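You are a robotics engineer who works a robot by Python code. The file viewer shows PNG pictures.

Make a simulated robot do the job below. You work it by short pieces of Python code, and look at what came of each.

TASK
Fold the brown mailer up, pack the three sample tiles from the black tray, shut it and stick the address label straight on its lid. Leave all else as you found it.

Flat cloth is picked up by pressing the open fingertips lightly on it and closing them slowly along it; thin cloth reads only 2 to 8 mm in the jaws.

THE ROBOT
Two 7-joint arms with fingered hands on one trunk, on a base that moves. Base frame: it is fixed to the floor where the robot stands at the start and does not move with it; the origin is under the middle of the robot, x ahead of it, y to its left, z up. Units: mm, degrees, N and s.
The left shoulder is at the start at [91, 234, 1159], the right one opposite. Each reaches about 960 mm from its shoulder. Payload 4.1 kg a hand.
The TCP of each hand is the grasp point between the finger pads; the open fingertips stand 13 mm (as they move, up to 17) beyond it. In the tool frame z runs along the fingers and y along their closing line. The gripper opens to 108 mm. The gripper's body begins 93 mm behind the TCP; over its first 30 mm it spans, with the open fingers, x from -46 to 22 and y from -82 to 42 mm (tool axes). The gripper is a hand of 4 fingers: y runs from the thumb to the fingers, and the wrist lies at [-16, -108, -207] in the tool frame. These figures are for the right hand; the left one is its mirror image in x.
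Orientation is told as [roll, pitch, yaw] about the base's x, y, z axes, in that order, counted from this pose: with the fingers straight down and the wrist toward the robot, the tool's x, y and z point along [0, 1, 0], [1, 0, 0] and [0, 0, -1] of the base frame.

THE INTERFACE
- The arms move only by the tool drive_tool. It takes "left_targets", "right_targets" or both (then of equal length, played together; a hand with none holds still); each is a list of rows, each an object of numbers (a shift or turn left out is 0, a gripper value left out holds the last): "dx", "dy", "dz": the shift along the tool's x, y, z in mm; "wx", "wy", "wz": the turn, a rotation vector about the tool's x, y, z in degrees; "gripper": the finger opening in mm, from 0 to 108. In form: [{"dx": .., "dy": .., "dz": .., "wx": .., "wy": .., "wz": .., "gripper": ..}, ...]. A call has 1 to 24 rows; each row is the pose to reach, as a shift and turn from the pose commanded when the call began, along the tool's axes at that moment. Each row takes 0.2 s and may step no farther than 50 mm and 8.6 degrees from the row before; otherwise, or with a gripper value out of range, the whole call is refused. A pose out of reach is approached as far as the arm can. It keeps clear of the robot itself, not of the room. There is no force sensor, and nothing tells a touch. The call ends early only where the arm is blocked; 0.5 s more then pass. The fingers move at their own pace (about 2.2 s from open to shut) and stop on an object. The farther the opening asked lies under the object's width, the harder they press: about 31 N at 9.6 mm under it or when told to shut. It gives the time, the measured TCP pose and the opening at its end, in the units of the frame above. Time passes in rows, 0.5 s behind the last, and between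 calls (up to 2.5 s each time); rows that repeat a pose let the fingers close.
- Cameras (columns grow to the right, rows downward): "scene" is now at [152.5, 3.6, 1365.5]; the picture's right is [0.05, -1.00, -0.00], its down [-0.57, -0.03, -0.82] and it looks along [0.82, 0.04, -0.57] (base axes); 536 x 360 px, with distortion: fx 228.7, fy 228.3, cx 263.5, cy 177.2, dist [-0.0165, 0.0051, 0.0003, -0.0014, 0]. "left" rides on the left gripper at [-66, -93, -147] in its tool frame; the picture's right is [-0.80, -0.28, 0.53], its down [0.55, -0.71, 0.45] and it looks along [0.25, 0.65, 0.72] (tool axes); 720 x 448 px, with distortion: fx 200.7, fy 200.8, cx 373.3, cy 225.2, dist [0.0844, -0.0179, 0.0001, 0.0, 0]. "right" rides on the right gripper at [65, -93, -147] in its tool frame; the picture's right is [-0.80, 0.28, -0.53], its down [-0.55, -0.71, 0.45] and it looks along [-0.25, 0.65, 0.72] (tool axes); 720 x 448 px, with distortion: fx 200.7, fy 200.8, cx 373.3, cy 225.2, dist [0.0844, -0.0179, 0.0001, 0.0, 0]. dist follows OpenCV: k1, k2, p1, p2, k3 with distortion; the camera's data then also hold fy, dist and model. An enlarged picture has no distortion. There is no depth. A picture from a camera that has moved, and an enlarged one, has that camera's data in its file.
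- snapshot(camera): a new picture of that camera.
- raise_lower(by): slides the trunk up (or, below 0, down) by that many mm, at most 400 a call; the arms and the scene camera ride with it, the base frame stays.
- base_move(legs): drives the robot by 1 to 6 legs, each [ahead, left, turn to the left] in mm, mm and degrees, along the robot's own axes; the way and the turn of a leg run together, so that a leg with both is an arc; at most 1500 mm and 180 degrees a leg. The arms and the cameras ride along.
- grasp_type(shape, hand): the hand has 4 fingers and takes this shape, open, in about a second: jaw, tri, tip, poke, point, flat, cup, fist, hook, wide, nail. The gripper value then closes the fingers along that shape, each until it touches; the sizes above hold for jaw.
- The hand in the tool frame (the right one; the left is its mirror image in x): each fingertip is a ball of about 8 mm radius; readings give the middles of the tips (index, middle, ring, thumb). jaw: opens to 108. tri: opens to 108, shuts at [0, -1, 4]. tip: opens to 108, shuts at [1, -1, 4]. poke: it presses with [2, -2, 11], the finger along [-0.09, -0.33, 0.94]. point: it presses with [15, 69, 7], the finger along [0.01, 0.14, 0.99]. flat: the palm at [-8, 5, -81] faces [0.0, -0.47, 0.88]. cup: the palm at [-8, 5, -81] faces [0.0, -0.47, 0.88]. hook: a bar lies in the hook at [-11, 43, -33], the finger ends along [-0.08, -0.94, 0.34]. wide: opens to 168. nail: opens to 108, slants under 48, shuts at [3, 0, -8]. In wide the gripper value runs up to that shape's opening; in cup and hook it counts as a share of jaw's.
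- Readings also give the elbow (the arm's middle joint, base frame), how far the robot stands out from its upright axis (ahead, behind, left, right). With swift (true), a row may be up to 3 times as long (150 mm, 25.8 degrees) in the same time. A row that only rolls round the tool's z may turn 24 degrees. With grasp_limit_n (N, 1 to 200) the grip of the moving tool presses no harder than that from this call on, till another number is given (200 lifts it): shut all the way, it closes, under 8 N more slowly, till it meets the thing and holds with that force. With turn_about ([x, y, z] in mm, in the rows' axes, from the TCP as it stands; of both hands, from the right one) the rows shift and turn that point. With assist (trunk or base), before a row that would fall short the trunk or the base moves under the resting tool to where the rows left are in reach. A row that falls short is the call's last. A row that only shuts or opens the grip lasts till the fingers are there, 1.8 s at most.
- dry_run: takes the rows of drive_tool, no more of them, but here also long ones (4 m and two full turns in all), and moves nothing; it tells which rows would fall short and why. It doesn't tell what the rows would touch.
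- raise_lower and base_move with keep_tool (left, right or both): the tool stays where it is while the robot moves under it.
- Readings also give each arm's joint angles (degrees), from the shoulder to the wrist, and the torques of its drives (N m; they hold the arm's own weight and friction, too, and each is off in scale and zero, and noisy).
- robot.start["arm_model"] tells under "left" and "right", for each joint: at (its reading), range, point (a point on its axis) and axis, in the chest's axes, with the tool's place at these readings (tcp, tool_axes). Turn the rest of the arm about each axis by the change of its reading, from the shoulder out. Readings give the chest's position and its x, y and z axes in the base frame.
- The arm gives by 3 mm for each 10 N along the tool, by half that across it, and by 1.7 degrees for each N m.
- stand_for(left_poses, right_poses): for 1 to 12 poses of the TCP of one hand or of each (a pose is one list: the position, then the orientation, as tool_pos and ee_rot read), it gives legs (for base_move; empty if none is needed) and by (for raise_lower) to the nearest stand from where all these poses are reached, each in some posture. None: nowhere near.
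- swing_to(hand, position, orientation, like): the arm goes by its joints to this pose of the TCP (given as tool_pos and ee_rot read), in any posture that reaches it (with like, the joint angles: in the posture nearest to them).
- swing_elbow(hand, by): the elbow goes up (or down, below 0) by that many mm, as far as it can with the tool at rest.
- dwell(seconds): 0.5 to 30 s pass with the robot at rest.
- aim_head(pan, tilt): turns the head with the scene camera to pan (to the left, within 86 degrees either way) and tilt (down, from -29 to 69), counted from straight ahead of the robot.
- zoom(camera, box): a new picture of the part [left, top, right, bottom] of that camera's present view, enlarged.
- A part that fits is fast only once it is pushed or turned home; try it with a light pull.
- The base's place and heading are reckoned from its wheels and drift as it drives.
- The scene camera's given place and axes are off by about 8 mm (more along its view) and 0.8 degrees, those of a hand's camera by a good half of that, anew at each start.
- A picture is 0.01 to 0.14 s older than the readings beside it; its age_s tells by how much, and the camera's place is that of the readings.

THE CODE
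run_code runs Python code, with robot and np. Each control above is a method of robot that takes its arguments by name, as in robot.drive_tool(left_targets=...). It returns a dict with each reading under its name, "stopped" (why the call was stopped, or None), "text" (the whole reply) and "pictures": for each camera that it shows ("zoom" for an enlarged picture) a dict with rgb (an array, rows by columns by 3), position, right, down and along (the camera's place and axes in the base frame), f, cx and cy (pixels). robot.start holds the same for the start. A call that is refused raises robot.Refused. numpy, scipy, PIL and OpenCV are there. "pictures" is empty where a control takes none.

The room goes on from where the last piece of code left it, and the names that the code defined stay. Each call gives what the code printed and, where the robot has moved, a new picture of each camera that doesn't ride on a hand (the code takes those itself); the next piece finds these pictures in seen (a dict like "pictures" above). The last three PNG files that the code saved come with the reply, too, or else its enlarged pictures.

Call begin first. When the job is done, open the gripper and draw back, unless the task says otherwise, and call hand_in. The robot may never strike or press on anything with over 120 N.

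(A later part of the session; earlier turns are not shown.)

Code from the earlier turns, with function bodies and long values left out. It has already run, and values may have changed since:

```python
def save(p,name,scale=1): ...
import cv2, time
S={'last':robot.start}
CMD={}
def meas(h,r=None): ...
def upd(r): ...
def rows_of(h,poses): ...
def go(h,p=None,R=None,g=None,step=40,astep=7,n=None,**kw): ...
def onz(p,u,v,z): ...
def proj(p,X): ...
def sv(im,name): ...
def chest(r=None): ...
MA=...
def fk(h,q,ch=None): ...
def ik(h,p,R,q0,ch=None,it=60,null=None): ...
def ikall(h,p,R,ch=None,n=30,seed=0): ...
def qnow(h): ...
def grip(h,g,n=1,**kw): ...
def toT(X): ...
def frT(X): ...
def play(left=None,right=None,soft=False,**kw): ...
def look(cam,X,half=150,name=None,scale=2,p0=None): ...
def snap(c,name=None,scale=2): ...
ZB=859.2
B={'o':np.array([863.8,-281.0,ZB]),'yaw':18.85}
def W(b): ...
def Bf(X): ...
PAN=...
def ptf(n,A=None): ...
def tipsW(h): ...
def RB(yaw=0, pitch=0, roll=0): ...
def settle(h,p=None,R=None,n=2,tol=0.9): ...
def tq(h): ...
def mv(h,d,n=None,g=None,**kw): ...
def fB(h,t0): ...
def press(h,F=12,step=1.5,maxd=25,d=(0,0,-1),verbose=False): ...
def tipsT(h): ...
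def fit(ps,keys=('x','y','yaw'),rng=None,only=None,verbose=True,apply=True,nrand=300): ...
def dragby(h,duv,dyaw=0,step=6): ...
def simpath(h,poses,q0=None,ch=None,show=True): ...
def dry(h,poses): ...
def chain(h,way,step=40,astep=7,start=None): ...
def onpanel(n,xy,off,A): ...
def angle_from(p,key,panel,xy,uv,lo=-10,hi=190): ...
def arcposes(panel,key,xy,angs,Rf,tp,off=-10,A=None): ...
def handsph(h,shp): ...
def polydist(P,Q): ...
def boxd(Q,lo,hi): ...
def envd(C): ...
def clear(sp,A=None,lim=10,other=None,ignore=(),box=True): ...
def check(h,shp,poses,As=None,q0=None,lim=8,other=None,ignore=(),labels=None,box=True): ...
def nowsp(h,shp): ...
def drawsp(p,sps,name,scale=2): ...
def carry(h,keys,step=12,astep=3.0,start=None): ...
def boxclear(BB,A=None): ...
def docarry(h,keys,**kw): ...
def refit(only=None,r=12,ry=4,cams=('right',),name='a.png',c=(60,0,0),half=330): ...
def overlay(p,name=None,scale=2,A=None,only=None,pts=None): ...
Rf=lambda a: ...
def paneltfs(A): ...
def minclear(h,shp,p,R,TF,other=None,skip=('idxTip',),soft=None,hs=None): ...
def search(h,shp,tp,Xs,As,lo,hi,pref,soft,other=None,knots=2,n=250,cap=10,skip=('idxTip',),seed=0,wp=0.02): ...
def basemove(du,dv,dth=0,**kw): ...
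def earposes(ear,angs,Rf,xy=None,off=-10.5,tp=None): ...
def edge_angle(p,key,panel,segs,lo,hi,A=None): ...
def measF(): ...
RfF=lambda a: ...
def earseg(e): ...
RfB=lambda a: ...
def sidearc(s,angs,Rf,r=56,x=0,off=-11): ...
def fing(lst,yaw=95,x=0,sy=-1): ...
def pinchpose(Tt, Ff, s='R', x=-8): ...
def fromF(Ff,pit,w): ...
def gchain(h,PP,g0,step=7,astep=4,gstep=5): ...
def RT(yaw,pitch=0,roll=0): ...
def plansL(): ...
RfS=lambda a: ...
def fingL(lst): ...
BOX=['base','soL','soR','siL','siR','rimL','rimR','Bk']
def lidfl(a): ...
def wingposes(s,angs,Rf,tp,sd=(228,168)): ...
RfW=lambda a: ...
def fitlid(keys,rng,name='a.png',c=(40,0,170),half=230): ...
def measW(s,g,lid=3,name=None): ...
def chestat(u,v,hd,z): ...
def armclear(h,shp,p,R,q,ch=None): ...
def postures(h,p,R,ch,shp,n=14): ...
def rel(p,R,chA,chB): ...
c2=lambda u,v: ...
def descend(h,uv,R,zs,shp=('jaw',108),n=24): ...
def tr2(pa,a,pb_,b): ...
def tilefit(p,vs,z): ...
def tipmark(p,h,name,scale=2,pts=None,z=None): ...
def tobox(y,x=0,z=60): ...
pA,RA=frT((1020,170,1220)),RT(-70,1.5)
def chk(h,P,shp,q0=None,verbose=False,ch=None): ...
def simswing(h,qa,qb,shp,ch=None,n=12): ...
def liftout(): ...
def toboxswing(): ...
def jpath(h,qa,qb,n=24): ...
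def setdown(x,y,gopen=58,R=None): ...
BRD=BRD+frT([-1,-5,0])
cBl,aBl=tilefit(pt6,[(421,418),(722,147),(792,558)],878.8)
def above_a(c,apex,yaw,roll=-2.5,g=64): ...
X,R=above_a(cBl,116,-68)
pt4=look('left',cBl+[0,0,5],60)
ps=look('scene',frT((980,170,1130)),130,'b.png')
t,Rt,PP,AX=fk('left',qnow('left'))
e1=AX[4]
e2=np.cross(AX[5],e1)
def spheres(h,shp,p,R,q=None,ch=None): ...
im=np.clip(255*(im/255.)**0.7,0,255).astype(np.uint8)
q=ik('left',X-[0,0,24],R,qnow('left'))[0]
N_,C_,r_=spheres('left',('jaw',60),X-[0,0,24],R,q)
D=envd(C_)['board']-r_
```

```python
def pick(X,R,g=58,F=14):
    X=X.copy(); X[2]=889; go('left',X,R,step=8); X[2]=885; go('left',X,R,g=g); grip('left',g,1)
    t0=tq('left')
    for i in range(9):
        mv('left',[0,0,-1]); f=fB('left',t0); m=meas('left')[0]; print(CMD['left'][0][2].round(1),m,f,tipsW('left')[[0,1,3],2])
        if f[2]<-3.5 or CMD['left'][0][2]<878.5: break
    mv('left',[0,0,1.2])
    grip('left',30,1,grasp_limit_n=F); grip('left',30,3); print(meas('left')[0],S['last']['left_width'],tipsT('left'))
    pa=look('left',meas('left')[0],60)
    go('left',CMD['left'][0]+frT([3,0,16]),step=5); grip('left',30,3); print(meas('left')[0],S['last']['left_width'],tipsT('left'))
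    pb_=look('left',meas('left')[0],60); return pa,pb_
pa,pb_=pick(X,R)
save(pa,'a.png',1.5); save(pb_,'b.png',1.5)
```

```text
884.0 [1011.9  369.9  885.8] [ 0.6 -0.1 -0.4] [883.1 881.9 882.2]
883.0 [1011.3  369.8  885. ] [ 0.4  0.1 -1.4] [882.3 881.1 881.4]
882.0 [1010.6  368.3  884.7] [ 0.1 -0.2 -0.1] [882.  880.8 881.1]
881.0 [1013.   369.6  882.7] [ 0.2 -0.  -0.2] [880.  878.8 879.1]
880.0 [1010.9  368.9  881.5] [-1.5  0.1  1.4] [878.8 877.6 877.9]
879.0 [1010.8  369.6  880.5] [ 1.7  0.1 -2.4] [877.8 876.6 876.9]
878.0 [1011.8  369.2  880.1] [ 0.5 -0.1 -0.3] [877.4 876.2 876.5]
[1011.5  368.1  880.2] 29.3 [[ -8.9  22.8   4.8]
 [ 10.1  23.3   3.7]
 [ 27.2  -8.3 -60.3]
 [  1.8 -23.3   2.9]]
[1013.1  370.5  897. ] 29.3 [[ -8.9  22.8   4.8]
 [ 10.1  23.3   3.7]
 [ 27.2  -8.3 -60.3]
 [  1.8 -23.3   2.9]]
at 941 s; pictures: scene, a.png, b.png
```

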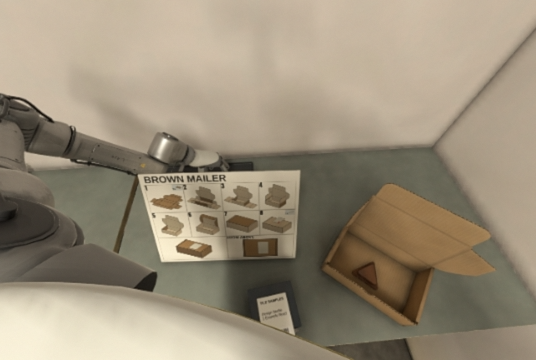

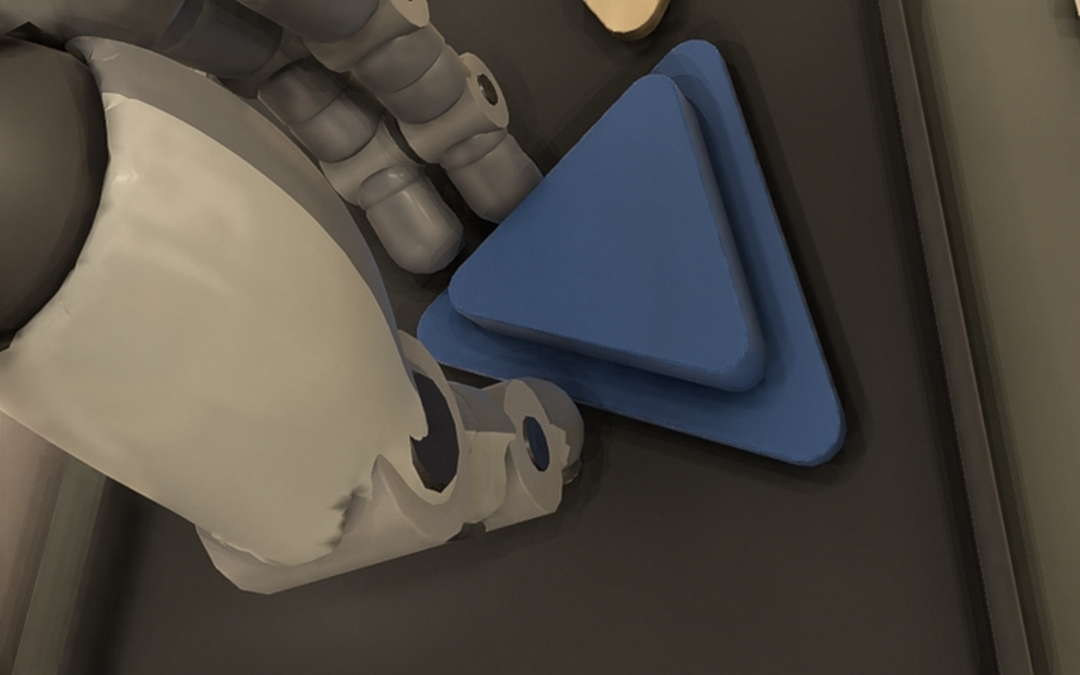

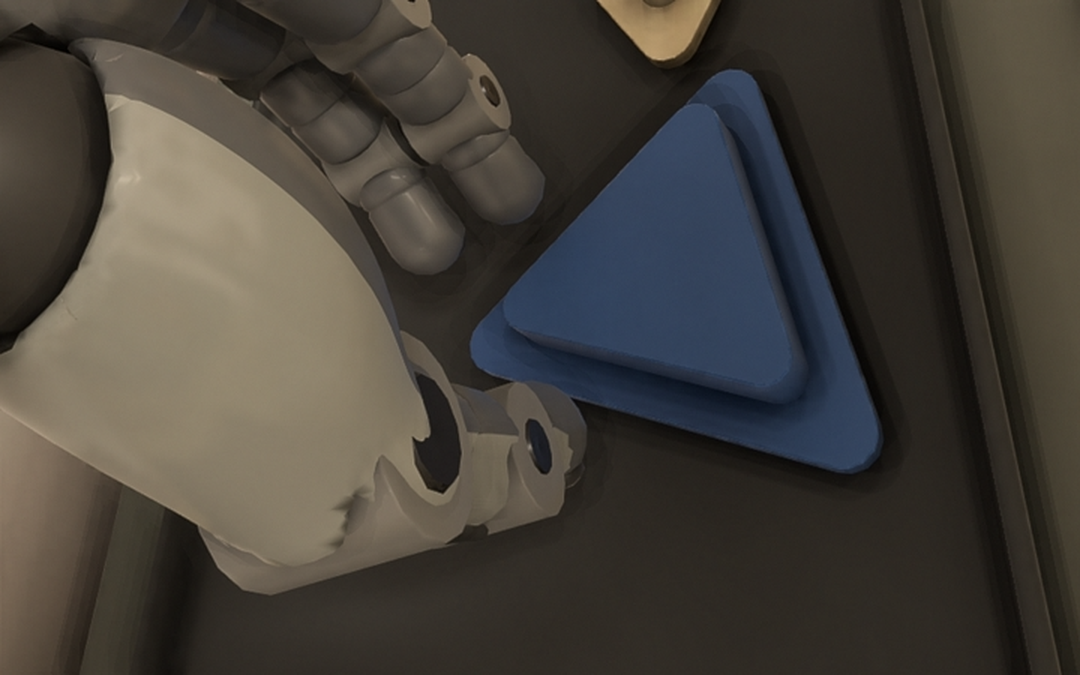

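```python
def tilefit(p,vs,z,s=2):
    V=np.array([onz(p,(v[0]+.5)/s-.5,(v[1]+.5)/s-.5,z) for v in vs]); c=V.mean(0); a=[np.degrees(np.arctan2(*(toT(v)-toT(c))[1::-1])) for v in V]
    print(toT(c),np.linalg.norm(V-c,axis=1),np.round(a,1)); return c,a
cBl,aBl=tilefit(pb_,[(504,311),(705,104),(783,381)],878.8,1.5)
def pose_b(c,apex,yaw=None,roll=-1.5):
    yaw=apex if yaw is None else yaw
    v=c+24.5*RT(apex)[:,1]; X=v-RT(yaw)[:,1]*22.0+0.3*RT(yaw)[:,0]; X[2]=903; return X,RT(yaw,1.5,roll)
X,R=pose_b(cBl,aBl[1])
P=chain('left',[(frT((1090,70,915)),RT(-76,1.5,-2),60),(X+[0,0,12],R,60),(X,R,60)],step=12,astep=4); chk('left',P+[(X-[0,0,24],R)],('jaw',60),verbose=True)
```

```text
[1051.4   61.7  878.8] [31.7 31.7 31.5] [  10.4 -110.1  130.2]
[1081.6   70.7  901.8] [ 45.  72. -98.  90.   1.   8.  67.] 0 28 board fore
[1085.8   70.3  908.4] [  47.   72. -101.   89.    1.   11.   67.] 0 38 board fore
[1090.   70.  915.] [  50.   72. -103.   88.   -0.   14.   67.] 0 48 board fore
[1085.7   68.8  915. ] [  51.   72. -104.   87.   -1.   16.   66.] 0 52 board fore
[1081.3   67.6  915. ] [  52.   71. -106.   86.   -3.   19.   65.] 0 54 board cam
[1077.    66.4  915. ] [  53.   71. -107.   85.   -4.   22.   63.] 0 56 board cam
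[1072.6   65.2  915. ] [  54.   70. -108.   84.   -6.   24.   62.] 0 58 board cam
[1068.3   64.   915. ] [  55.   70. -109.   84.   -7.   27.   61.] 0 60 board cam
[1063.9   62.9  915. ] [  56.   69. -110.   83.   -8.   29.   60.] 0 59 wallB wrist
[1059.6   61.7  915. ] [  56.   69. -111.   82.  -10.   32.   59.] 0 57 wallB wrist
[1055.2   60.5  915. ] [  57.   68. -112.   81.  -11.   34.   57.] 0 54 wallB wrist
[1050.9   59.3  915. ] [  58.   67. -113.   80.  -13.   36.   56.] 0 52 wallB wrist
[1050.9   59.3  903. ] [  57.   66. -112.   79.  -12.   36.   55.] 0 52 wallB wrist
[1050.9   59.3  879. ] [  54.   64. -111.   75.  -11.   36.   53.] 0 52 wallB wrist
err 0.0 margin j3:34 clear 28 board fore q [  54.   64. -111.   75.  -11.   36.   53.] elbow [ 947.  311. 1335.]
at 941 s; pictures: none, as the robot has not moved
```

```python
play(left=P); settle('left',X,R); print(qnow('left'))
pt4=look('left',cBl+[0,0,5],65); tipmark(pt4,'left','a.png',z=878.8,pts=[cBl])
```

```text
[  56.1   66.7 -111.4   79.3  -12.6   35.9   55. ]
at 945 s; pictures: scene, a.png
```

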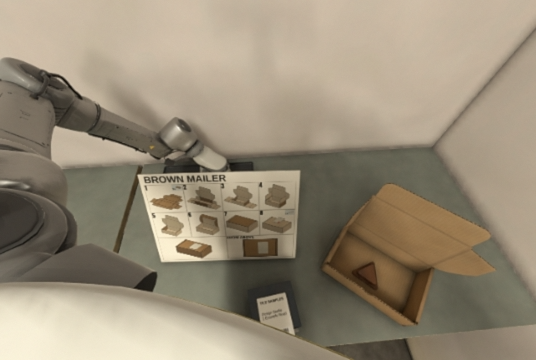

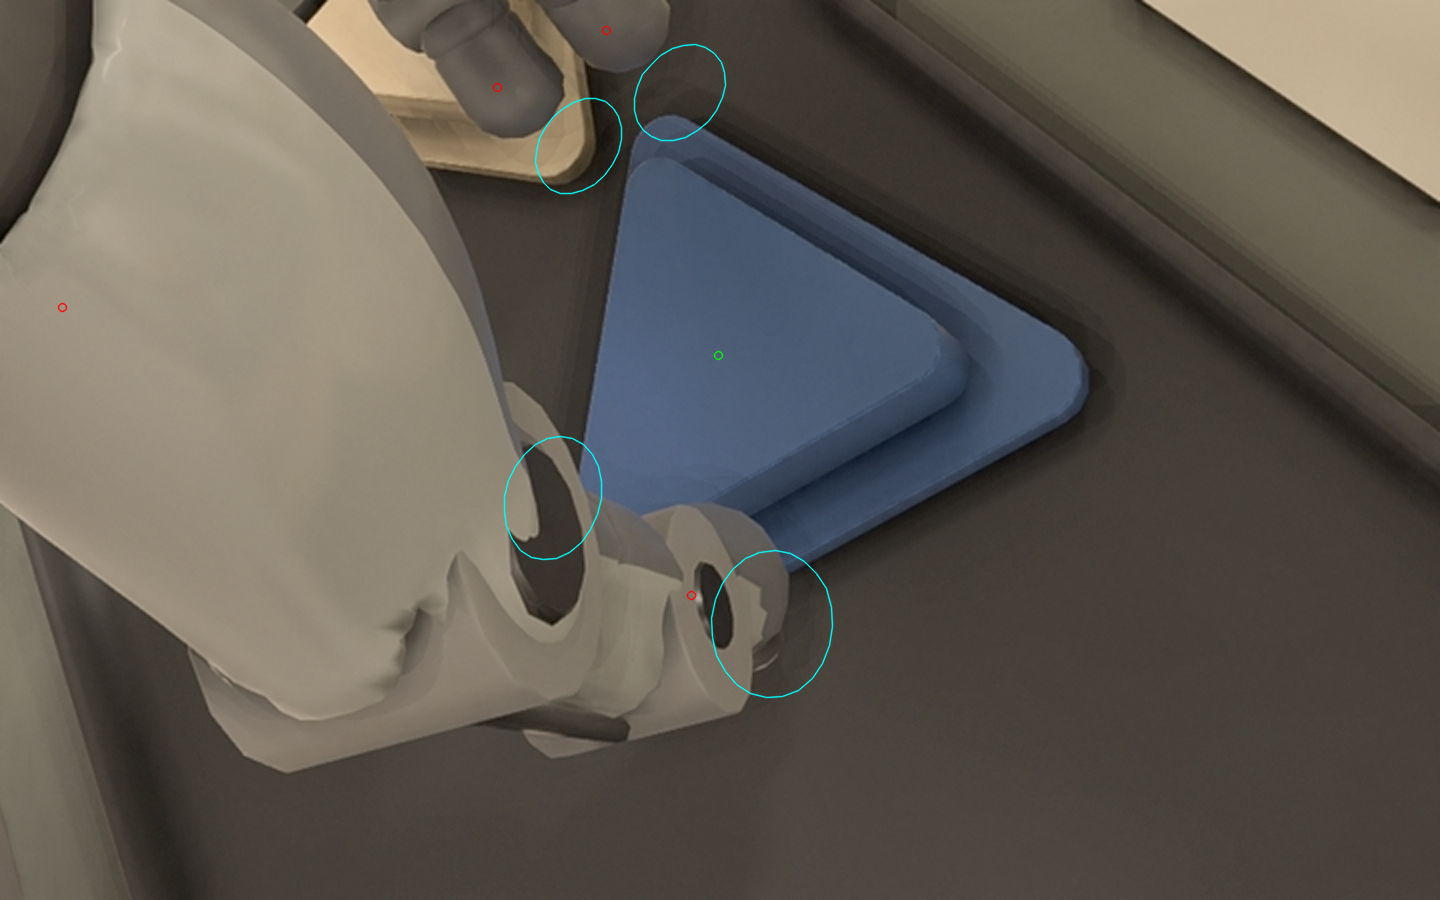

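```python
pa,pb_=pick(X,R,g=55)
save(pa,'a.png',1.5); save(pb_,'b.png',1.5)
```

```text
884.0 [991.5 350.1 883.5] [-0.1 -0.4 -0.4] [880.9 880.1 878.8]
883.0 [992.4 350.6 881.8] [-1.1 -0.4  1.4] [879.2 878.4 877.1]
882.0 [993.  349.7 882.8] [-0.5  0.1 -0.9] [880.2 879.4 878.1]
881.0 [991.9 350.2 881. ] [ 0.3 -0.3  0.6] [878.4 877.6 876.3]
880.0 [992.9 350.1 879.5] [ 0.3 -0.1 -2.7] [876.9 876.1 874.8]
879.0 [990.5 348.6 879.6] [-0.5 -0.  -1.9] [877.1 876.3 874.8]
878.0 [991.  348.8 879.5] [ 0.1  0.1 -3.6] [877.  876.5 874.7]
[991.8 348.4 879.7] 39.4 [[ -9.7  25.8   4. ]
 [ 10.4  28.    4. ]
 [ 27.1  -6.  -70.1]
 [  2.  -28.1   3.2]]
[994.9 350.2 893. ] 39.7 [[ -9.7  25.8   4. ]
 [ 10.4  28.    4. ]
 [ 27.1  -4.9 -71. ]
 [  2.7 -26.4   3.8]]
at 955 s; pictures: scene, a.png, b.png
```

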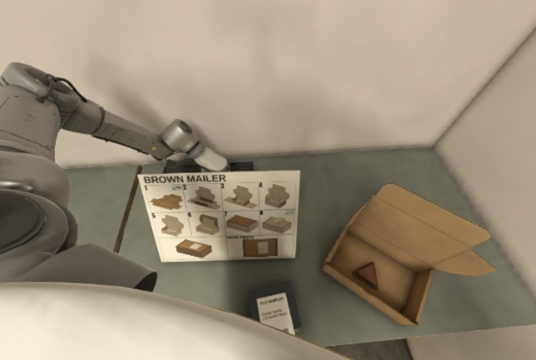

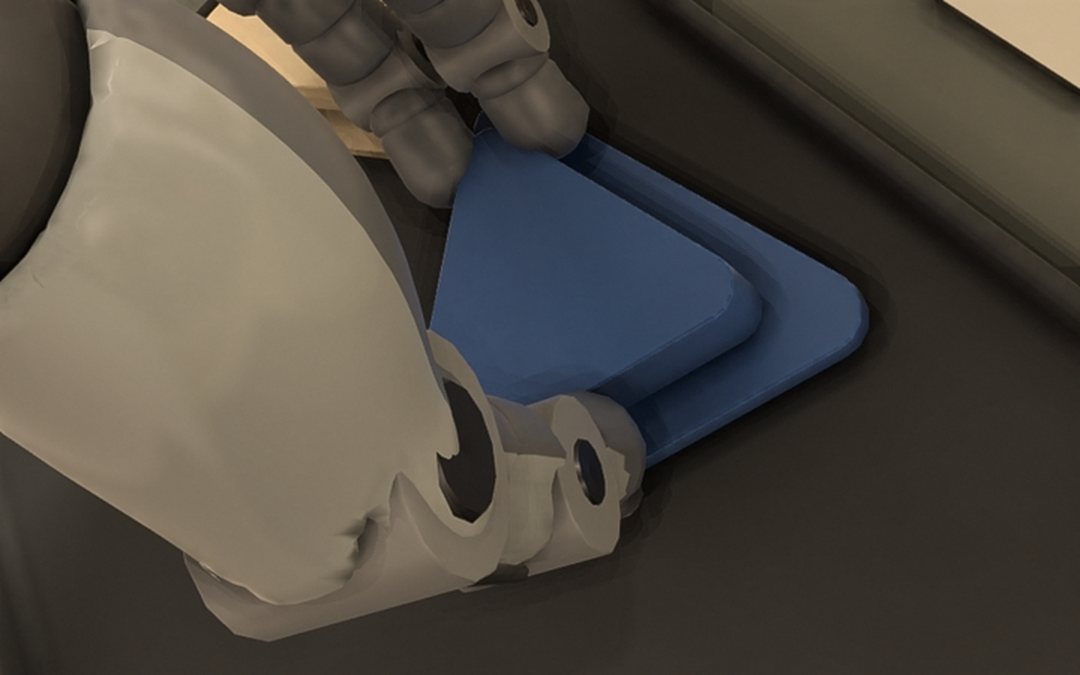

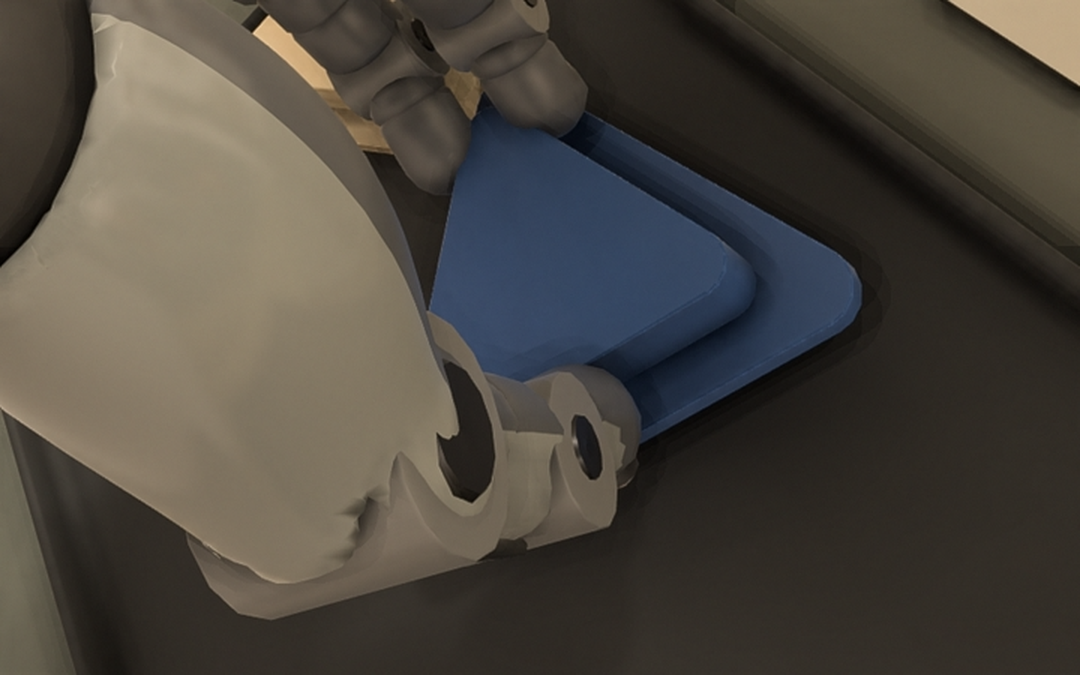

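```python
pB1=look('scene',W([0,0,10]),130,'a.png')
def tilepoly(c,yaw,Rv=38.5,r=7):
    return np.array([[c[0]+Rv*np.cos(np.radians(yaw+k*120))+r*np.cos(np.radians(yaw+k*120+a)),c[1]+Rv*np.sin(np.radians(yaw+k*120))+r*np.sin(np.radians(yaw+k*120+a))] for k in range(3) for a in (-60,-30,0,30,60)])
def gap(Pa,Pb):
    g=-1e9
    for Pp,Q in((Pa,Pb),(Pb,Pa)):
        E=np.roll(Pp,-1,0)-Pp; Nn=np.c_[E[:,1],-E[:,0]]; Nn/=np.linalg.norm(Nn,axis=1)[:,None]
        g=max(g,((Q@Nn.T).min(0)-(Pp*Nn).sum(1)).max())
    return g
def handclear(c,yaw,w=52,zs=(20,60,110)):
    R=RB(yaw,1.5); m=1e9
    for z in zs:
        X=W([c[0],c[1],z])+2.5*RB(yaw)[:,1]
        N,C,r=spheres('left',('jaw',w),X,R); Q=Bf(C)
        for n in ('F','Bk','lid','tuck','wL','wR','siL','siR'):
            Rr,t=ptf(n,None); m=min(m,(polydist(PAN[n][3],(Q-t)@Rr+[0,0,1])-1-r).min())
    return m
brown=tilepoly((-7,0),0)
for side in (1,-1):
    out=[]
    for yaw in range(-60,11,10):
        for cx in range(-10,31,5):
            for cy in range(56,82,3):
                T=tilepoly((cx,side*cy),yaw); g=gap(T,brown); wl=116-np.abs(T[:,1]).max()
                if g>3 and wl>3: out.append((round(min(g+2,wl,handclear((cx,side*cy),yaw)),1),yaw,cx,side*cy,round(g,1),round(wl,1),round(handclear((cx,side*cy),yaw),1)))
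    out.sort(reverse=True); print(*[tuple(float(x) for x in o) for o in out[:6]],sep='\n'); print()
v=toT(CMD['left'][0])[1]
P=chain('left',[(frT((1075,v+15,945)),RT(-100,1.5)),(frT((1085,110,1050)),RT(-88,1.5)),(frT((1085,150,1190)),RT(-80,1.5)),(pA,RA)],step=25,astep=5); chk('left',P,('jaw',45))
```

```text
(5.6, -40.0, 10.0, 65.0, 4.3, 6.2, 5.6)
(5.5, -40.0, 5.0, 65.0, 3.5, 6.2, 9.7)
(5.2, -50.0, -5.0, 65.0, 3.9, 7.9, 5.2)
(5.0, -50.0, 0.0, 65.0, 5.6, 7.9, 5.0)
(3.2, -40.0, 10.0, 68.0, 7.3, 3.2, 3.9)
(3.2, -40.0, 5.0, 68.0, 6.4, 3.2, 7.3)

(9.4, -60.0, 15.0, -59.0, 9.6, 16.7, 9.4)
(9.1, -60.0, 10.0, -59.0, 7.1, 16.7, 9.4)
(9.0, -60.0, 15.0, -56.0, 7.0, 19.7, 9.8)
(8.3, -50.0, 10.0, -65.0, 6.9, 14.6, 8.3)
(7.4, -20.0, 10.0, -77.0, 5.9, 7.4, 9.0)
(6.9, -30.0, 10.0, -74.0, 6.0, 15.8, 6.9)

err 0.0 margin j3:27 clear 50 wallB wrist q [  92.  116. -118.  114.  -45.   36.  118.] elbow [ 749.  476. 1538.]
at 955 s; pictures: a.png
```

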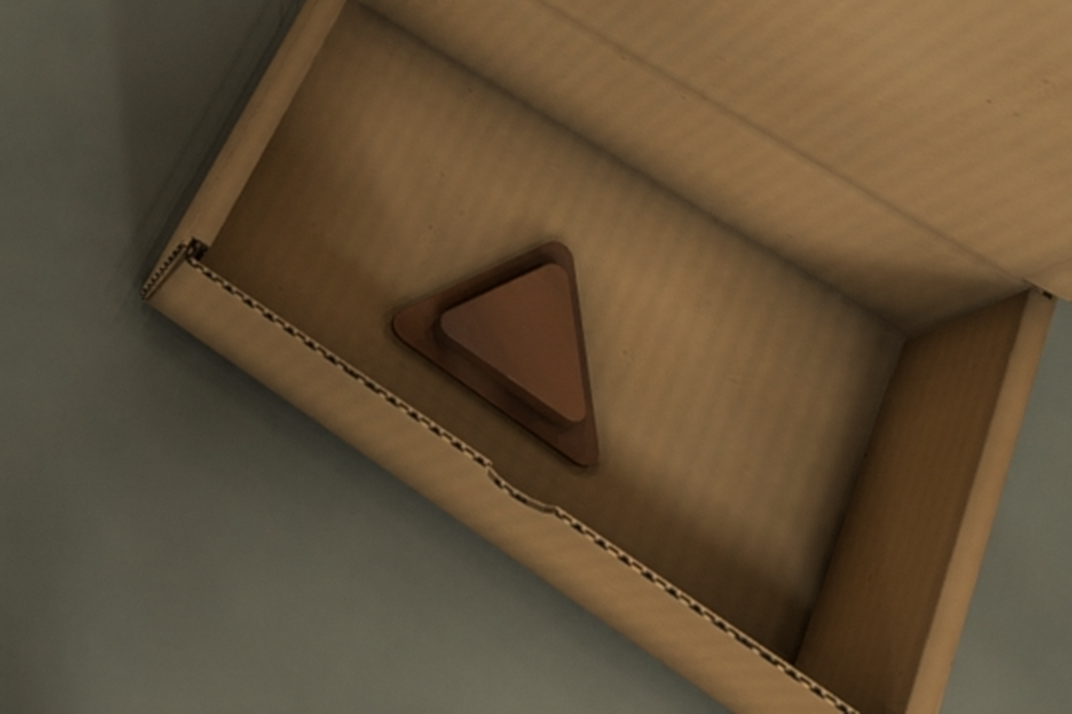

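```python
play(left=P); print(qnow('left'),S['last']['left_width'])
basemove(-345,4,0,keep_tool='right')
r=upd(robot.aim_head(pan=0,tilt=48))
o0=B['o'].copy(); y0=B['yaw']
ps_=refit(only=BOX,r=15,ry=3,cams=('left',),name='b.png',c=(0,0,60),half=220); print(B['o']-o0,B['yaw']-y0)
pz=look('left',meas('left')[0],60,'a.png',1)
for yw,y in((-45,64),(-60,-60)):
    Rb=RB(yw,1.5); pC=W([-90,60,330])
    P=chain('left',[(frT((720,-50,1215)),RT(-75,1.5)),(pC,Rb),(W([-25,y*.7,180]),Rb),(W([0,y*.9,110]),Rb)],step=30,astep=5); chk('left',P+[(W([3,y,20]),Rb)],('jaw',45))
```

```text
[  91.1  116.  -117.4  114.1  -44.3   35.7  117.3] 39.6
None [] [109.3, -13.9, -8.4] T [101. -44.   0.]
Traceback (most recent call last):
  File "code152", line 6, in <module>
    ps_=refit(only=BOX,r=15,ry=3,cams=('left',),name='b.png',c=(0,0,60),half=220); print(B['o']-o0,B['yaw']-y0)
  File "code50", line 5, in refit
    ps=[look('scene',W(c),half)]+[snap(k) for k in cams]; fit(ps,('x','y','yaw'),{'x':r,'y':r,'yaw':ry},only=only or FLAT)
                                                          ~~~^^^^^^^^^^^^^^^^^^^^^^^^^^^^^^^^^^^^^^^^^^^^^^^^^^^^^^^^^^^^^
  File "code37", line 47, in fit
    GM=[gradmaps(p,sig) for p in ps]; V=vis(x); fb=score(x,GM,V)
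        ~~~~~~~~^^^^^^^
  File "code37", line 24, in gradmaps
    return np.stack(G,-1), cv2.dilate((brown(p['rgb'])>0.24).astype(np.uint8),np.ones((7,7),np.uint8))
                                       ~~~~~^^^^^^^^^^
TypeError: 'numpy.ndarray' object is not callable
at 969 s; pictures: scene, 1306_zoom.png
```

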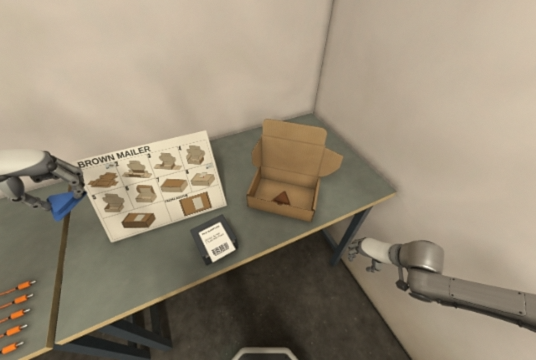

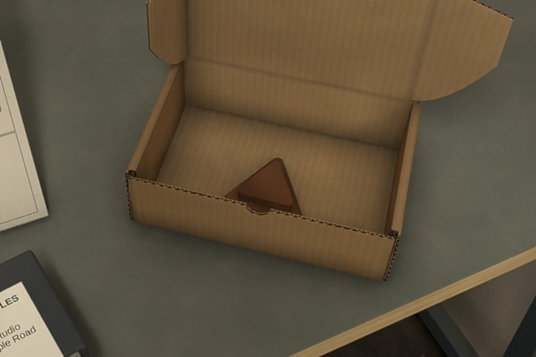

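```python
import linecache,re
TBROWN=brown
def findsrc(name):
    out=[]
    for k,v in linecache.cache.items():
        if k.startswith('code') and len(v)==4:
            L=v[2]
            for i,l in enumerate(L):
                if re.match(r'(def %s\(|%s\s*=\s*lambda)'%(name,name),l):
                    j=i+1
                    while j<len(L) and L[j].startswith(' '): j+=1
                    out.append((k,''.join(L[i:j])))
    return out
s=findsrc('brown'); print(s); exec(s[-1][1])
for nm in ('gap','pick','chk','c2','rel','descend','jpath','setdown','back','way','tr2'): print(nm,[k for k,_ in findsrc(nm)])
ps_=refit(only=BOX,r=15,ry=3,cams=('left',),name='b.png',c=(0,0,60),half=220); print(B['o']-o0,B['yaw']-y0)
pz=look('left',meas('left')[0],60,'a.png',1)
for yw,y in((-45,64),(-60,-60)):
    Rb=RB(yw,1.5); pC=W([-90,60,330])
    P=chain('left',[(frT((720,-50,1215)),RT(-75,1.5)),(pC,Rb),(W([-25,y*.7,180]),Rb),(W([0,y*.9,110]),Rb)],step=30,astep=5); chk('left',P+[(W([3,y,20]),Rb)],('jaw',45))
```

```text
[('code20', 'def brown(rgb):\n    f=cv2.GaussianBlur(rgb,(0,0),0.8).astype(float)+1\n    return (f[...,0]-f[...,2])/(f[...,0]+f[...,2])\n')]
gap ['code151']
pick ['code147']
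chk ['code121', 'code130']
c2 ['code119']
rel ['code112']
descend ['code120']
jpath ['code136']
setdown ['code139']
back []
way []
tr2 ['code123']
fit {'x': 797.6, 'y': -188.8, 'yaw': -24.1} score 734 of 1243 T [ 712.6 -405.   859.2]
[-0.3 -3.7  0. ] 0.16330121089124106
err 0.0 margin j7:12 clear 45 board fore q [ 60.  12. -92.  24. -40.  31. 108.] elbow [ 575.  -10. 1230.]
err 187.0 margin j3:0 clear 97 table palm q [  68.   -9. -147.   10.   44.   41.   86.] elbow [ 502. -108. 1232.]
at 969 s; pictures: b.png, a.png
```

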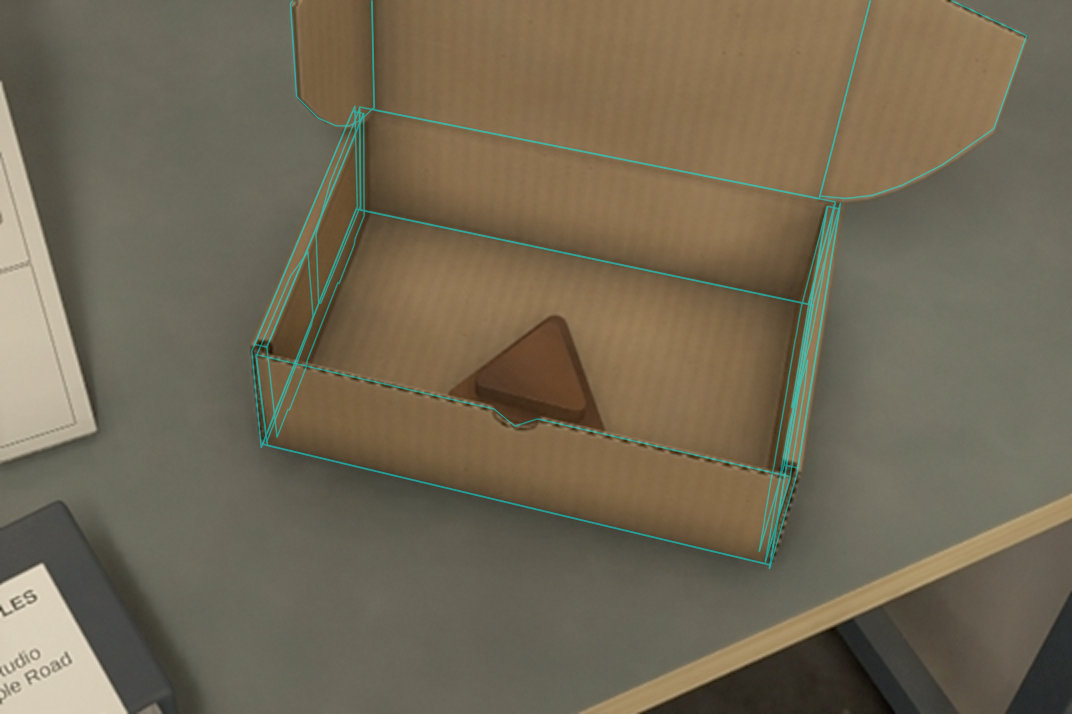

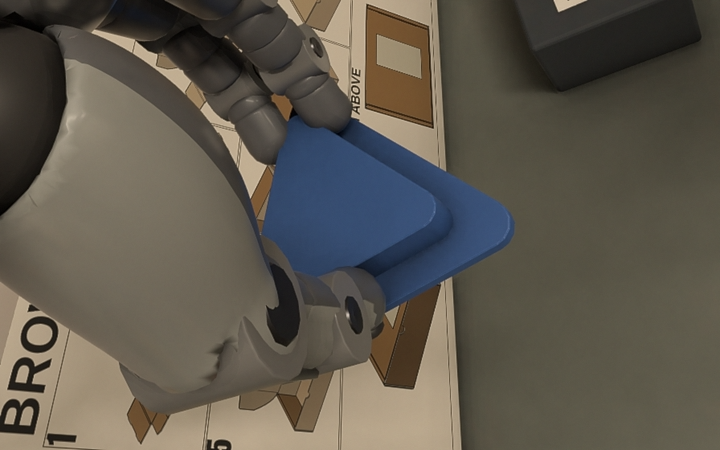

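```python
cz=chest()[0][2]; s0=CMD['left'][:2]
for S2 in [(200,-44,-8.4),(200,-140,-8.4),(260,-120,-8.4),(200,-140,-25),(260,-80,-25),(150,-180,-20)]:
    ch2=chestat(*S2,cz); s=rel(*s0,chest(),ch2); print(S2,toT(s[0]).round())
    for yw,y in ((-45,64),(-60,-60)):
        Rb=RB(yw,1.5); pC=W([-70,90,330])
        P=chain('left',[(pC,Rb),(W([-25,y*.7,180]),Rb),(W([0,y*.9,110]),Rb)],step=30,astep=5,start=s); print('   ',end=''); chk('left',P+[(W([3,y,20]),Rb)],('jaw',45),ch=ch2)
```

```text
(200, -44, -8.4) [ 780.  170. 1219.]
   err 0.1 margin j7:0 clear 26 board fore q [  65.   21. -104.   54.  -59.   14.  141.] elbow [ 712.   26. 1271.]
   err 0.0 margin j7:22 clear 97 table palm q [  65.    5. -101.   39.  -49.   24.  121.] elbow [ 655.  -57. 1243.]
(200, -140, -8.4) [ 780.   74. 1219.]
   err 0.1 margin j7:0 clear 25 board fore q [  63.   34. -105.   69.  -69.   10.  147.] elbow [ 736.   16. 1289.]
   err 0.0 margin j7:22 clear 95 board fore q [  66.   21. -107.   63.  -56.   14.  130.] elbow [ 713.  -71. 1273.]
(260, -120, -8.4) [ 840.   94. 1219.]
   err 1.2 margin j7:0 clear 30 board fore q [  82.   21. -137.   76.  -64.  -12.  172.] elbow [ 795.  -78. 1370.]
   err 0.1 margin j7:0 clear 94 board fore q [  72.   15. -114.   67.  -70.    8.  154.] elbow [ 766.  -96. 1297.]
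(200, -140, -25) [ 817. -100. 1219.]
   err 132.3 margin j3:0 clear 34 board fore q [  60.   54. -115.   87.  -39.   -9.  124.] elbow [ 793.  -17. 1327.]
   err 0.1 margin j7:0 clear 97 table palm q [  65.   40. -108.   77.  -83.    6.  163.] elbow [ 777. -111. 1311.]
(260, -80, -25) [ 877.  -40. 1219.]
   err 214.8 margin j3:0 clear 47 board fore q [  63.   45. -117.   93.  -16.  -21.  105.] elbow [ 845.  -13. 1314.]
   err 0.1 margin j7:0 clear 97 table palm q [  82.   22. -137.   76.  -63.  -12.  172.] elbow [ 786. -190. 1369.]
(150, -180, -20) [ 761.  -87. 1219.]
   err 0.1 margin j7:3 clear 28 board fore q [ 50.  53. -92.  75. -65.  11. 135.] elbow [ 712.   16. 1284.]
   err 0.0 margin j3:25 clear 97 table palm q [  60.   41. -105.   74.  -49.    9.  121.] elbow [ 717.  -82. 1290.]
at 969 s; pictures: none, as the robot has not moved
```

```python
basemove(90,-90,0,keep_tool='right')
o0=B['o'].copy(); ps_=refit(only=BOX,r=10,ry=2,cams=('left',),name=None,c=(0,0,60),half=220); print(B['o']-o0)
yw,cx,cy=-35,10,-72; print(gap(tilepoly((cx,cy),yw),TBROWN),handclear((cx,cy),yw),tilepoly((cx,cy),yw)[:,1].min())
Rb=RB(yw,1.5); pC=W([-80,40,330])
P=chain('left',[(pC,Rb),(W([-25,-40,180]),Rb),(W([0,-60,110]),Rb)],step=30,astep=5); chk('left',P+[(W([cx,cy,20]),Rb)],('jaw',45),verbose=False); dry('left',P)
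check('left',('jaw',45),[(pC,Rb),(W([-25,-40,180]),Rb),(W([0,-60,110]),Rb)],lim=30,other=nowsp('right',('jaw',45)))
```

```text
None [] [226.0, -76.0, -8.4] T [ 195.6 -136.4    0. ]
fit {'x': 801.6, 'y': -189.1, 'yaw': -24.3} score 724 of 1263 T [ 716.3 -406.5  859.2]
[ 4.  -0.3  0. ]
6.093112480711184 6.615122674632765 -101.05605568615749
err 74.3 margin j3:0 clear 97 table palm q [  84.    9. -140.   71.  -26.  -15.  153.] elbow [ 690. -162. 1357.]
left hand would fall short: row 11, 12, 13, 14, 15, 16, 17, 18, 19, 20, 21, 22, 23 (row 11: joint 1, 2 at its end (1 is at the shoulder); short by 19.0 mm and 0.0 degrees; another posture of the arm reaches the last pose; with assist the robot looks for a place from which the rows are in reach)
0 j3:0 
1 j3:2 
2 j3:3 lid:ring=22 lid:mid=28
at 972 s; pictures: scene, 1316_zoom.png
```

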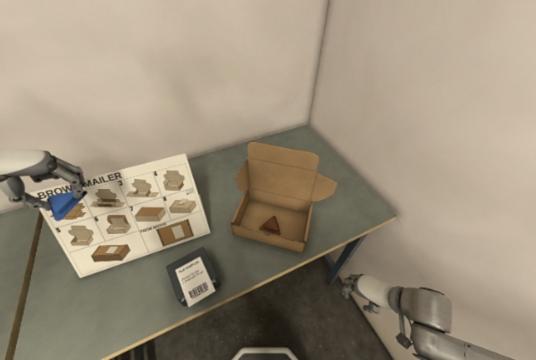

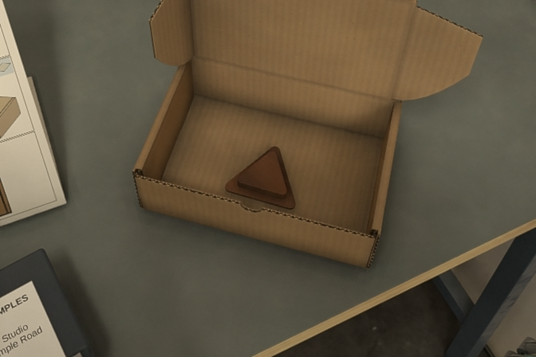

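```python
def route(h,pC,Rb,tail,shp=('jaw',45),n=24,show=5):
    out=[]; q0=qnow(h); m=MA[h]
    for q,mg,P_ in ikall(h,pC,Rb,None,n):
        if np.abs(q-q0).max()>125 or mg<10: continue
        JP=jpath(h,q0,q); tilt=max(np.degrees(np.arccos(-R_[2,2])) for _,R_ in JP); out.append((np.abs(q-q0).max(),q,tilt,JP))
    out.sort(key=lambda a:a[0]); res=[]
    for d,q,tilt,JP in out[:show]:
        print(q.round(),'tilt',round(tilt),'zmin',round(min(p[2] for p,_ in JP)))
        P=chain(h,JP[2::3],step=30,astep=5); print('  follow',end=' '); chk(h,P,shp); print('  tail',end=' '); chk(h,chain(h,tail,start=(pC,Rb),step=30),shp,q0=q); res.append((q,P))
    return res
tail=[(W([-25,-40,180]),Rb),(W([0,-60,110]),Rb),(W([cx,cy,20]),Rb)]
res=route('left',pC,Rb,tail)
```

```text
[ 107.   54. -123.  131.   27.  -28.   88.] tilt 19 zmin 1189
  follow err 0.0 margin j3:4 clear 217 board palm q [ 121.   45. -142.  123.  -11.  -15.  134.] elbow [ 697.   10. 1647.]
  tail err 0.0 margin j4:16 clear 97 table palm q [  69.   18. -116.   79.   11.  -24.   89.] elbow [ 704.  -83. 1283.]
at 972 s; pictures: none, as the robot has not moved
```

```python
q,P=res[0]
def dryok(h,poses):
    k=max(1,int(np.ceil(len(poses)/24))); pp=poses[::-1][::k][::-1]
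    t=robot.dry_run(**{h+'_targets':rows_of(h,pp)})['text'].split('\n'+h+' fingertips')[0]; print(t); return 'every row' in t
if dryok('left',P):
    play(left=P); print(qnow('left'),toT(S['last']['left_elbow']),S['last']['left_width'])
    P=chain('left',tail[:2],step=30); chk('left',P+[tail[2]],('jaw',45)); dryok('left',P+[tail[2]])
```

```text
every row is in reach
[ 120.9   46.3 -142.4  124.   -11.7  -15.8  133.7] [ 699.6   14.1 1649.4] 39.2
err 0.0 margin j3:6 clear 97 table palm q [  80.   13. -133.   74.  -13.  -17.  132.] elbow [ 700. -136. 1338.]
every row is in reach
at 977 s; pictures: scene
```

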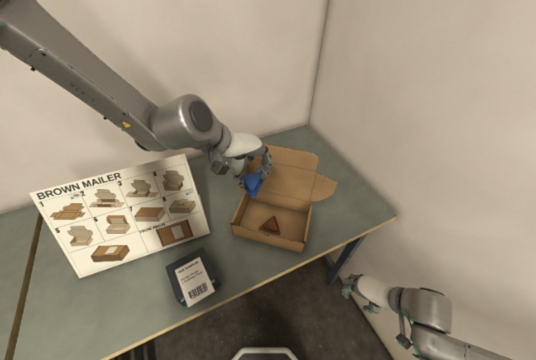

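```python
play(left=P); settle('left',W([2,-62,100]),Rb); print(qnow('left'),Bf(meas('left')[0]))
p=snap('left'); fit([p],('x','y','yaw'),{'x':5,'y':5,'yaw':1.5},only=BOX); overlay(p,'a.png',2,only=BOX)
pz=look('left',meas('left')[0],70,'b.png',2); print(Bf(meas('left')[0]))
pS=look('scene',W([0,0,20]),120,'c.png')
```

```text
[  91.2   18.7 -134.5   89.3   -9.6  -20.6  132.3] [  2.8 -60.7  98.6]
fit {'x': 801.6, 'y': -189.9, 'yaw': -24.8} score 209 of 695 T [ 716.  -407.3  859.2]
[  3.  -60.   98.6]
at 981 s; pictures: scene, a.png, b.png, c.png
```

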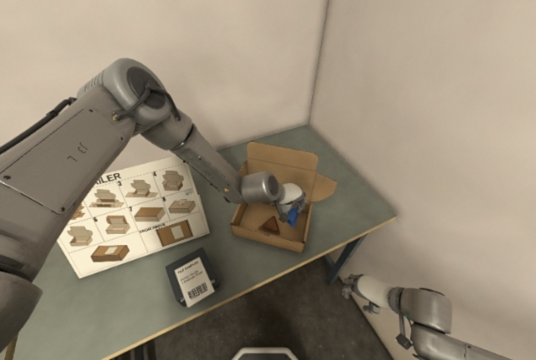

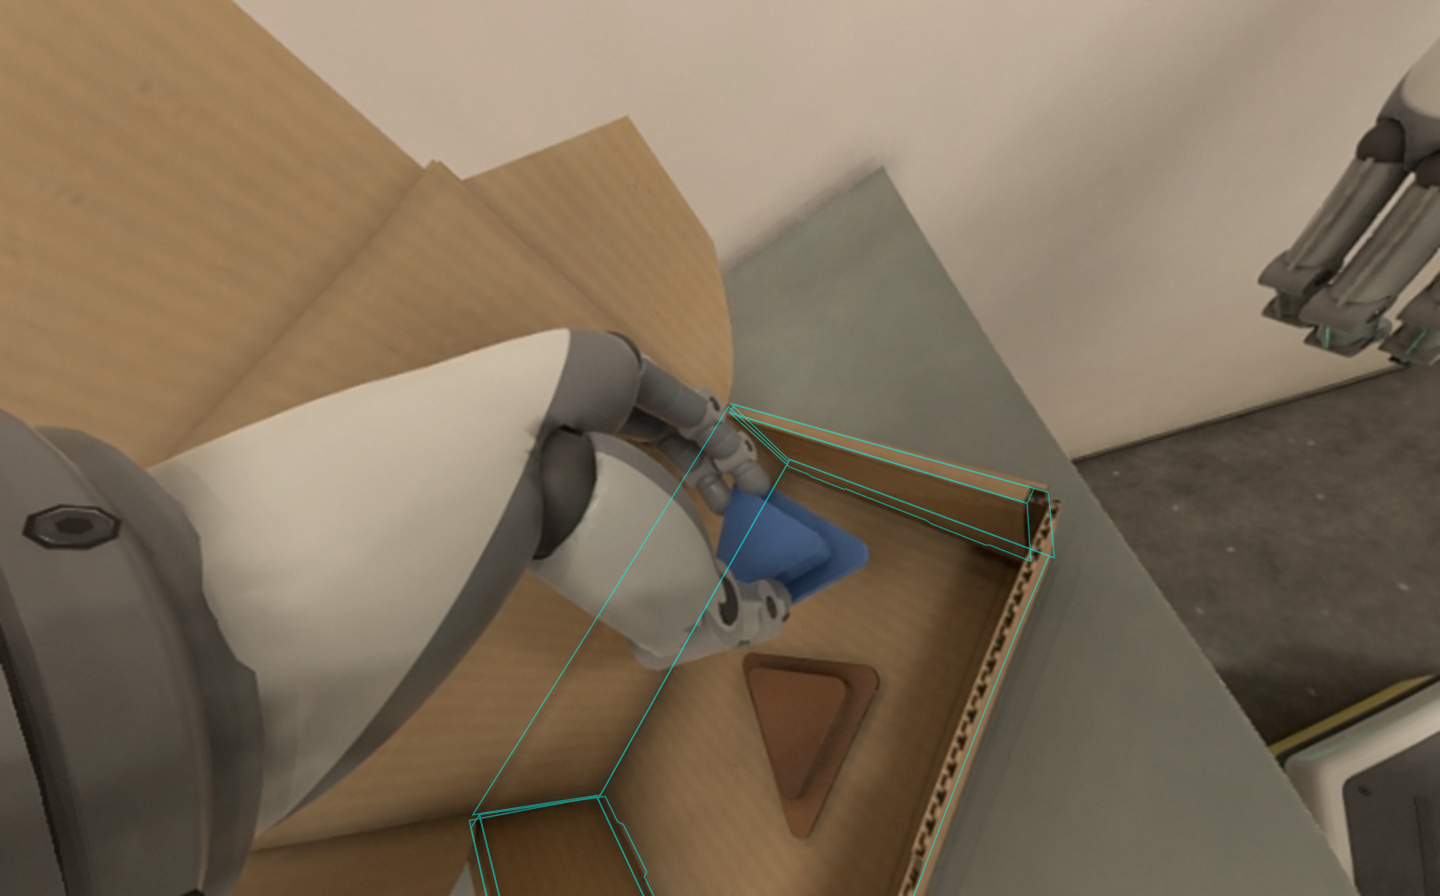

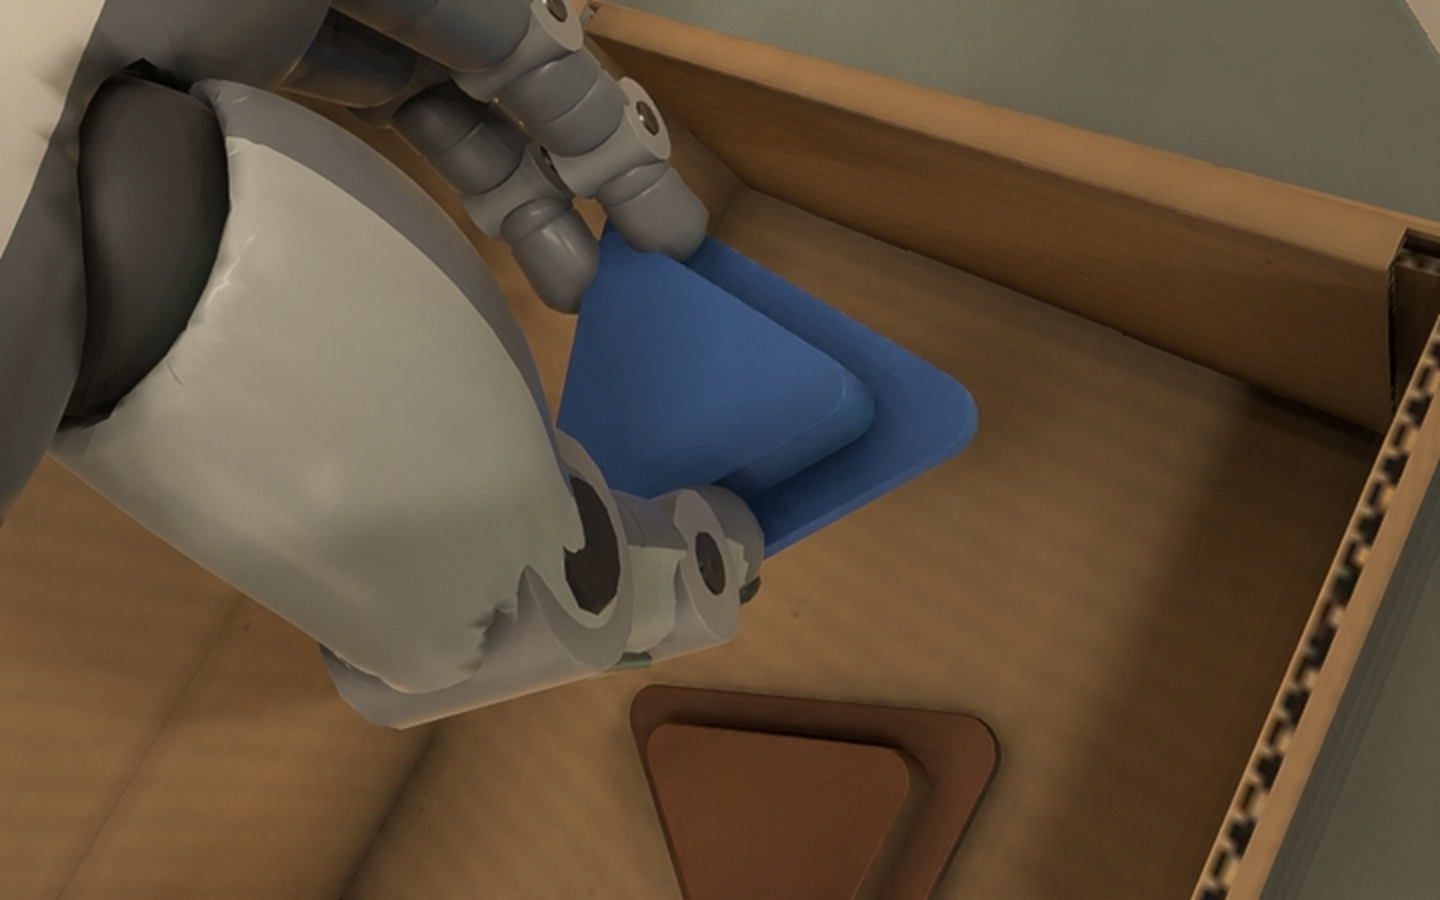

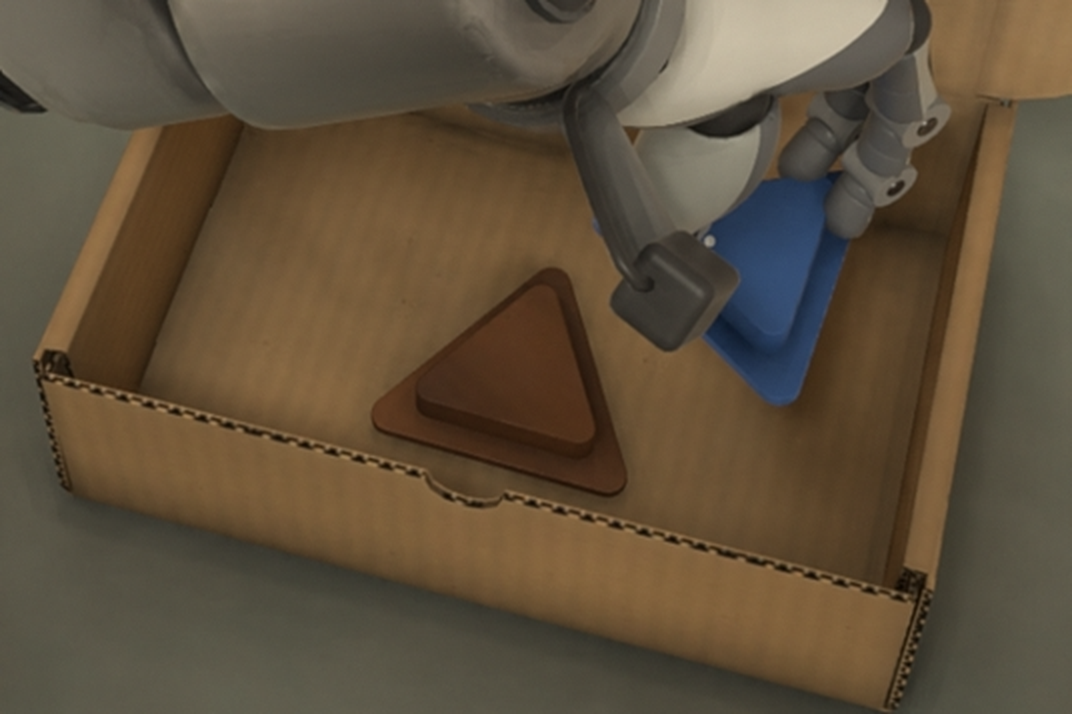

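```python
V=np.array([Bf(onz(pS,*c2(*v),ZB+17)) for v in [(546,286),(418,393),(592,440)]]); cb=V.mean(0); print(cb,np.degrees(np.arctan2(V[:,1]-cb[1],V[:,0]-cb[0])))
TBROWN=tilepoly(cb[:2],0)
m,Rm=meas('left'); v1=onz(pz,*c2(840,392),m[2]-1); v2=onz(pz,*c2(978,420),m[2]-12); print((v1-m)@Rm,(v2-m)@Rm)
print(gap(tilepoly((10,-72),-35),TBROWN))
Rb=RB(-35,1.5)
def setdown(x,y,gopen=50,R=None,via=(0,0)):
    go('left',W([x,y,70]),R,step=12); settle('left',W([x,y,28]),R); mv('left',[0,0,-4])
    press('left',F=3,step=1.2,maxd=12,verbose=True)
    mv('left',[0,0,1.2]); grip('left',gopen,3); print(S['last']['left_width'])
    play(left=chain('left',[(W([x,y,42]),R)],step=7)+chain('left',[(W([x+via[0],y+via[1],60]),R),(W([x+via[0]-3,y+via[1],120]),R)],step=20,start=(W([x,y,42]),R)))
setdown(8,-72.5,50,Rb,via=(-3,8))
pS=look('scene',W([0,0,20]),120,'c.png')
```

```text
[-15.9   2.8  17. ] [  -0.3  119.8 -120.6]
[-28.  -19.4   0.7] [-41.4 -28.   11.5]
12.920276755406594
[ 10.2 -74.5  24. ] [ 0.3 -0.3 -0.2]
[ 10.4 -74.5  23.7] [ 0.3  0.6 -0.1]
[ 10.3 -75.2  22.7] [ 0.5  0.1 -1.3]
[ 11.6 -74.4  19.9] [-0.7  1.5  0.9]
[ 11.8 -74.3  19.6] [ 0.4  1.2 -2.6]
[ 12.  -74.4  19.4] [ 0.6 -0.2 -5.6]
press left [ 12.  -74.4  19.4] cmd [  8.  -72.5  16.8] f [ 0.6 -0.2 -5.6] tips z [16.1 15.7 90.3 15.2]
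49.9
at 994 s; pictures: scene, c.png
```

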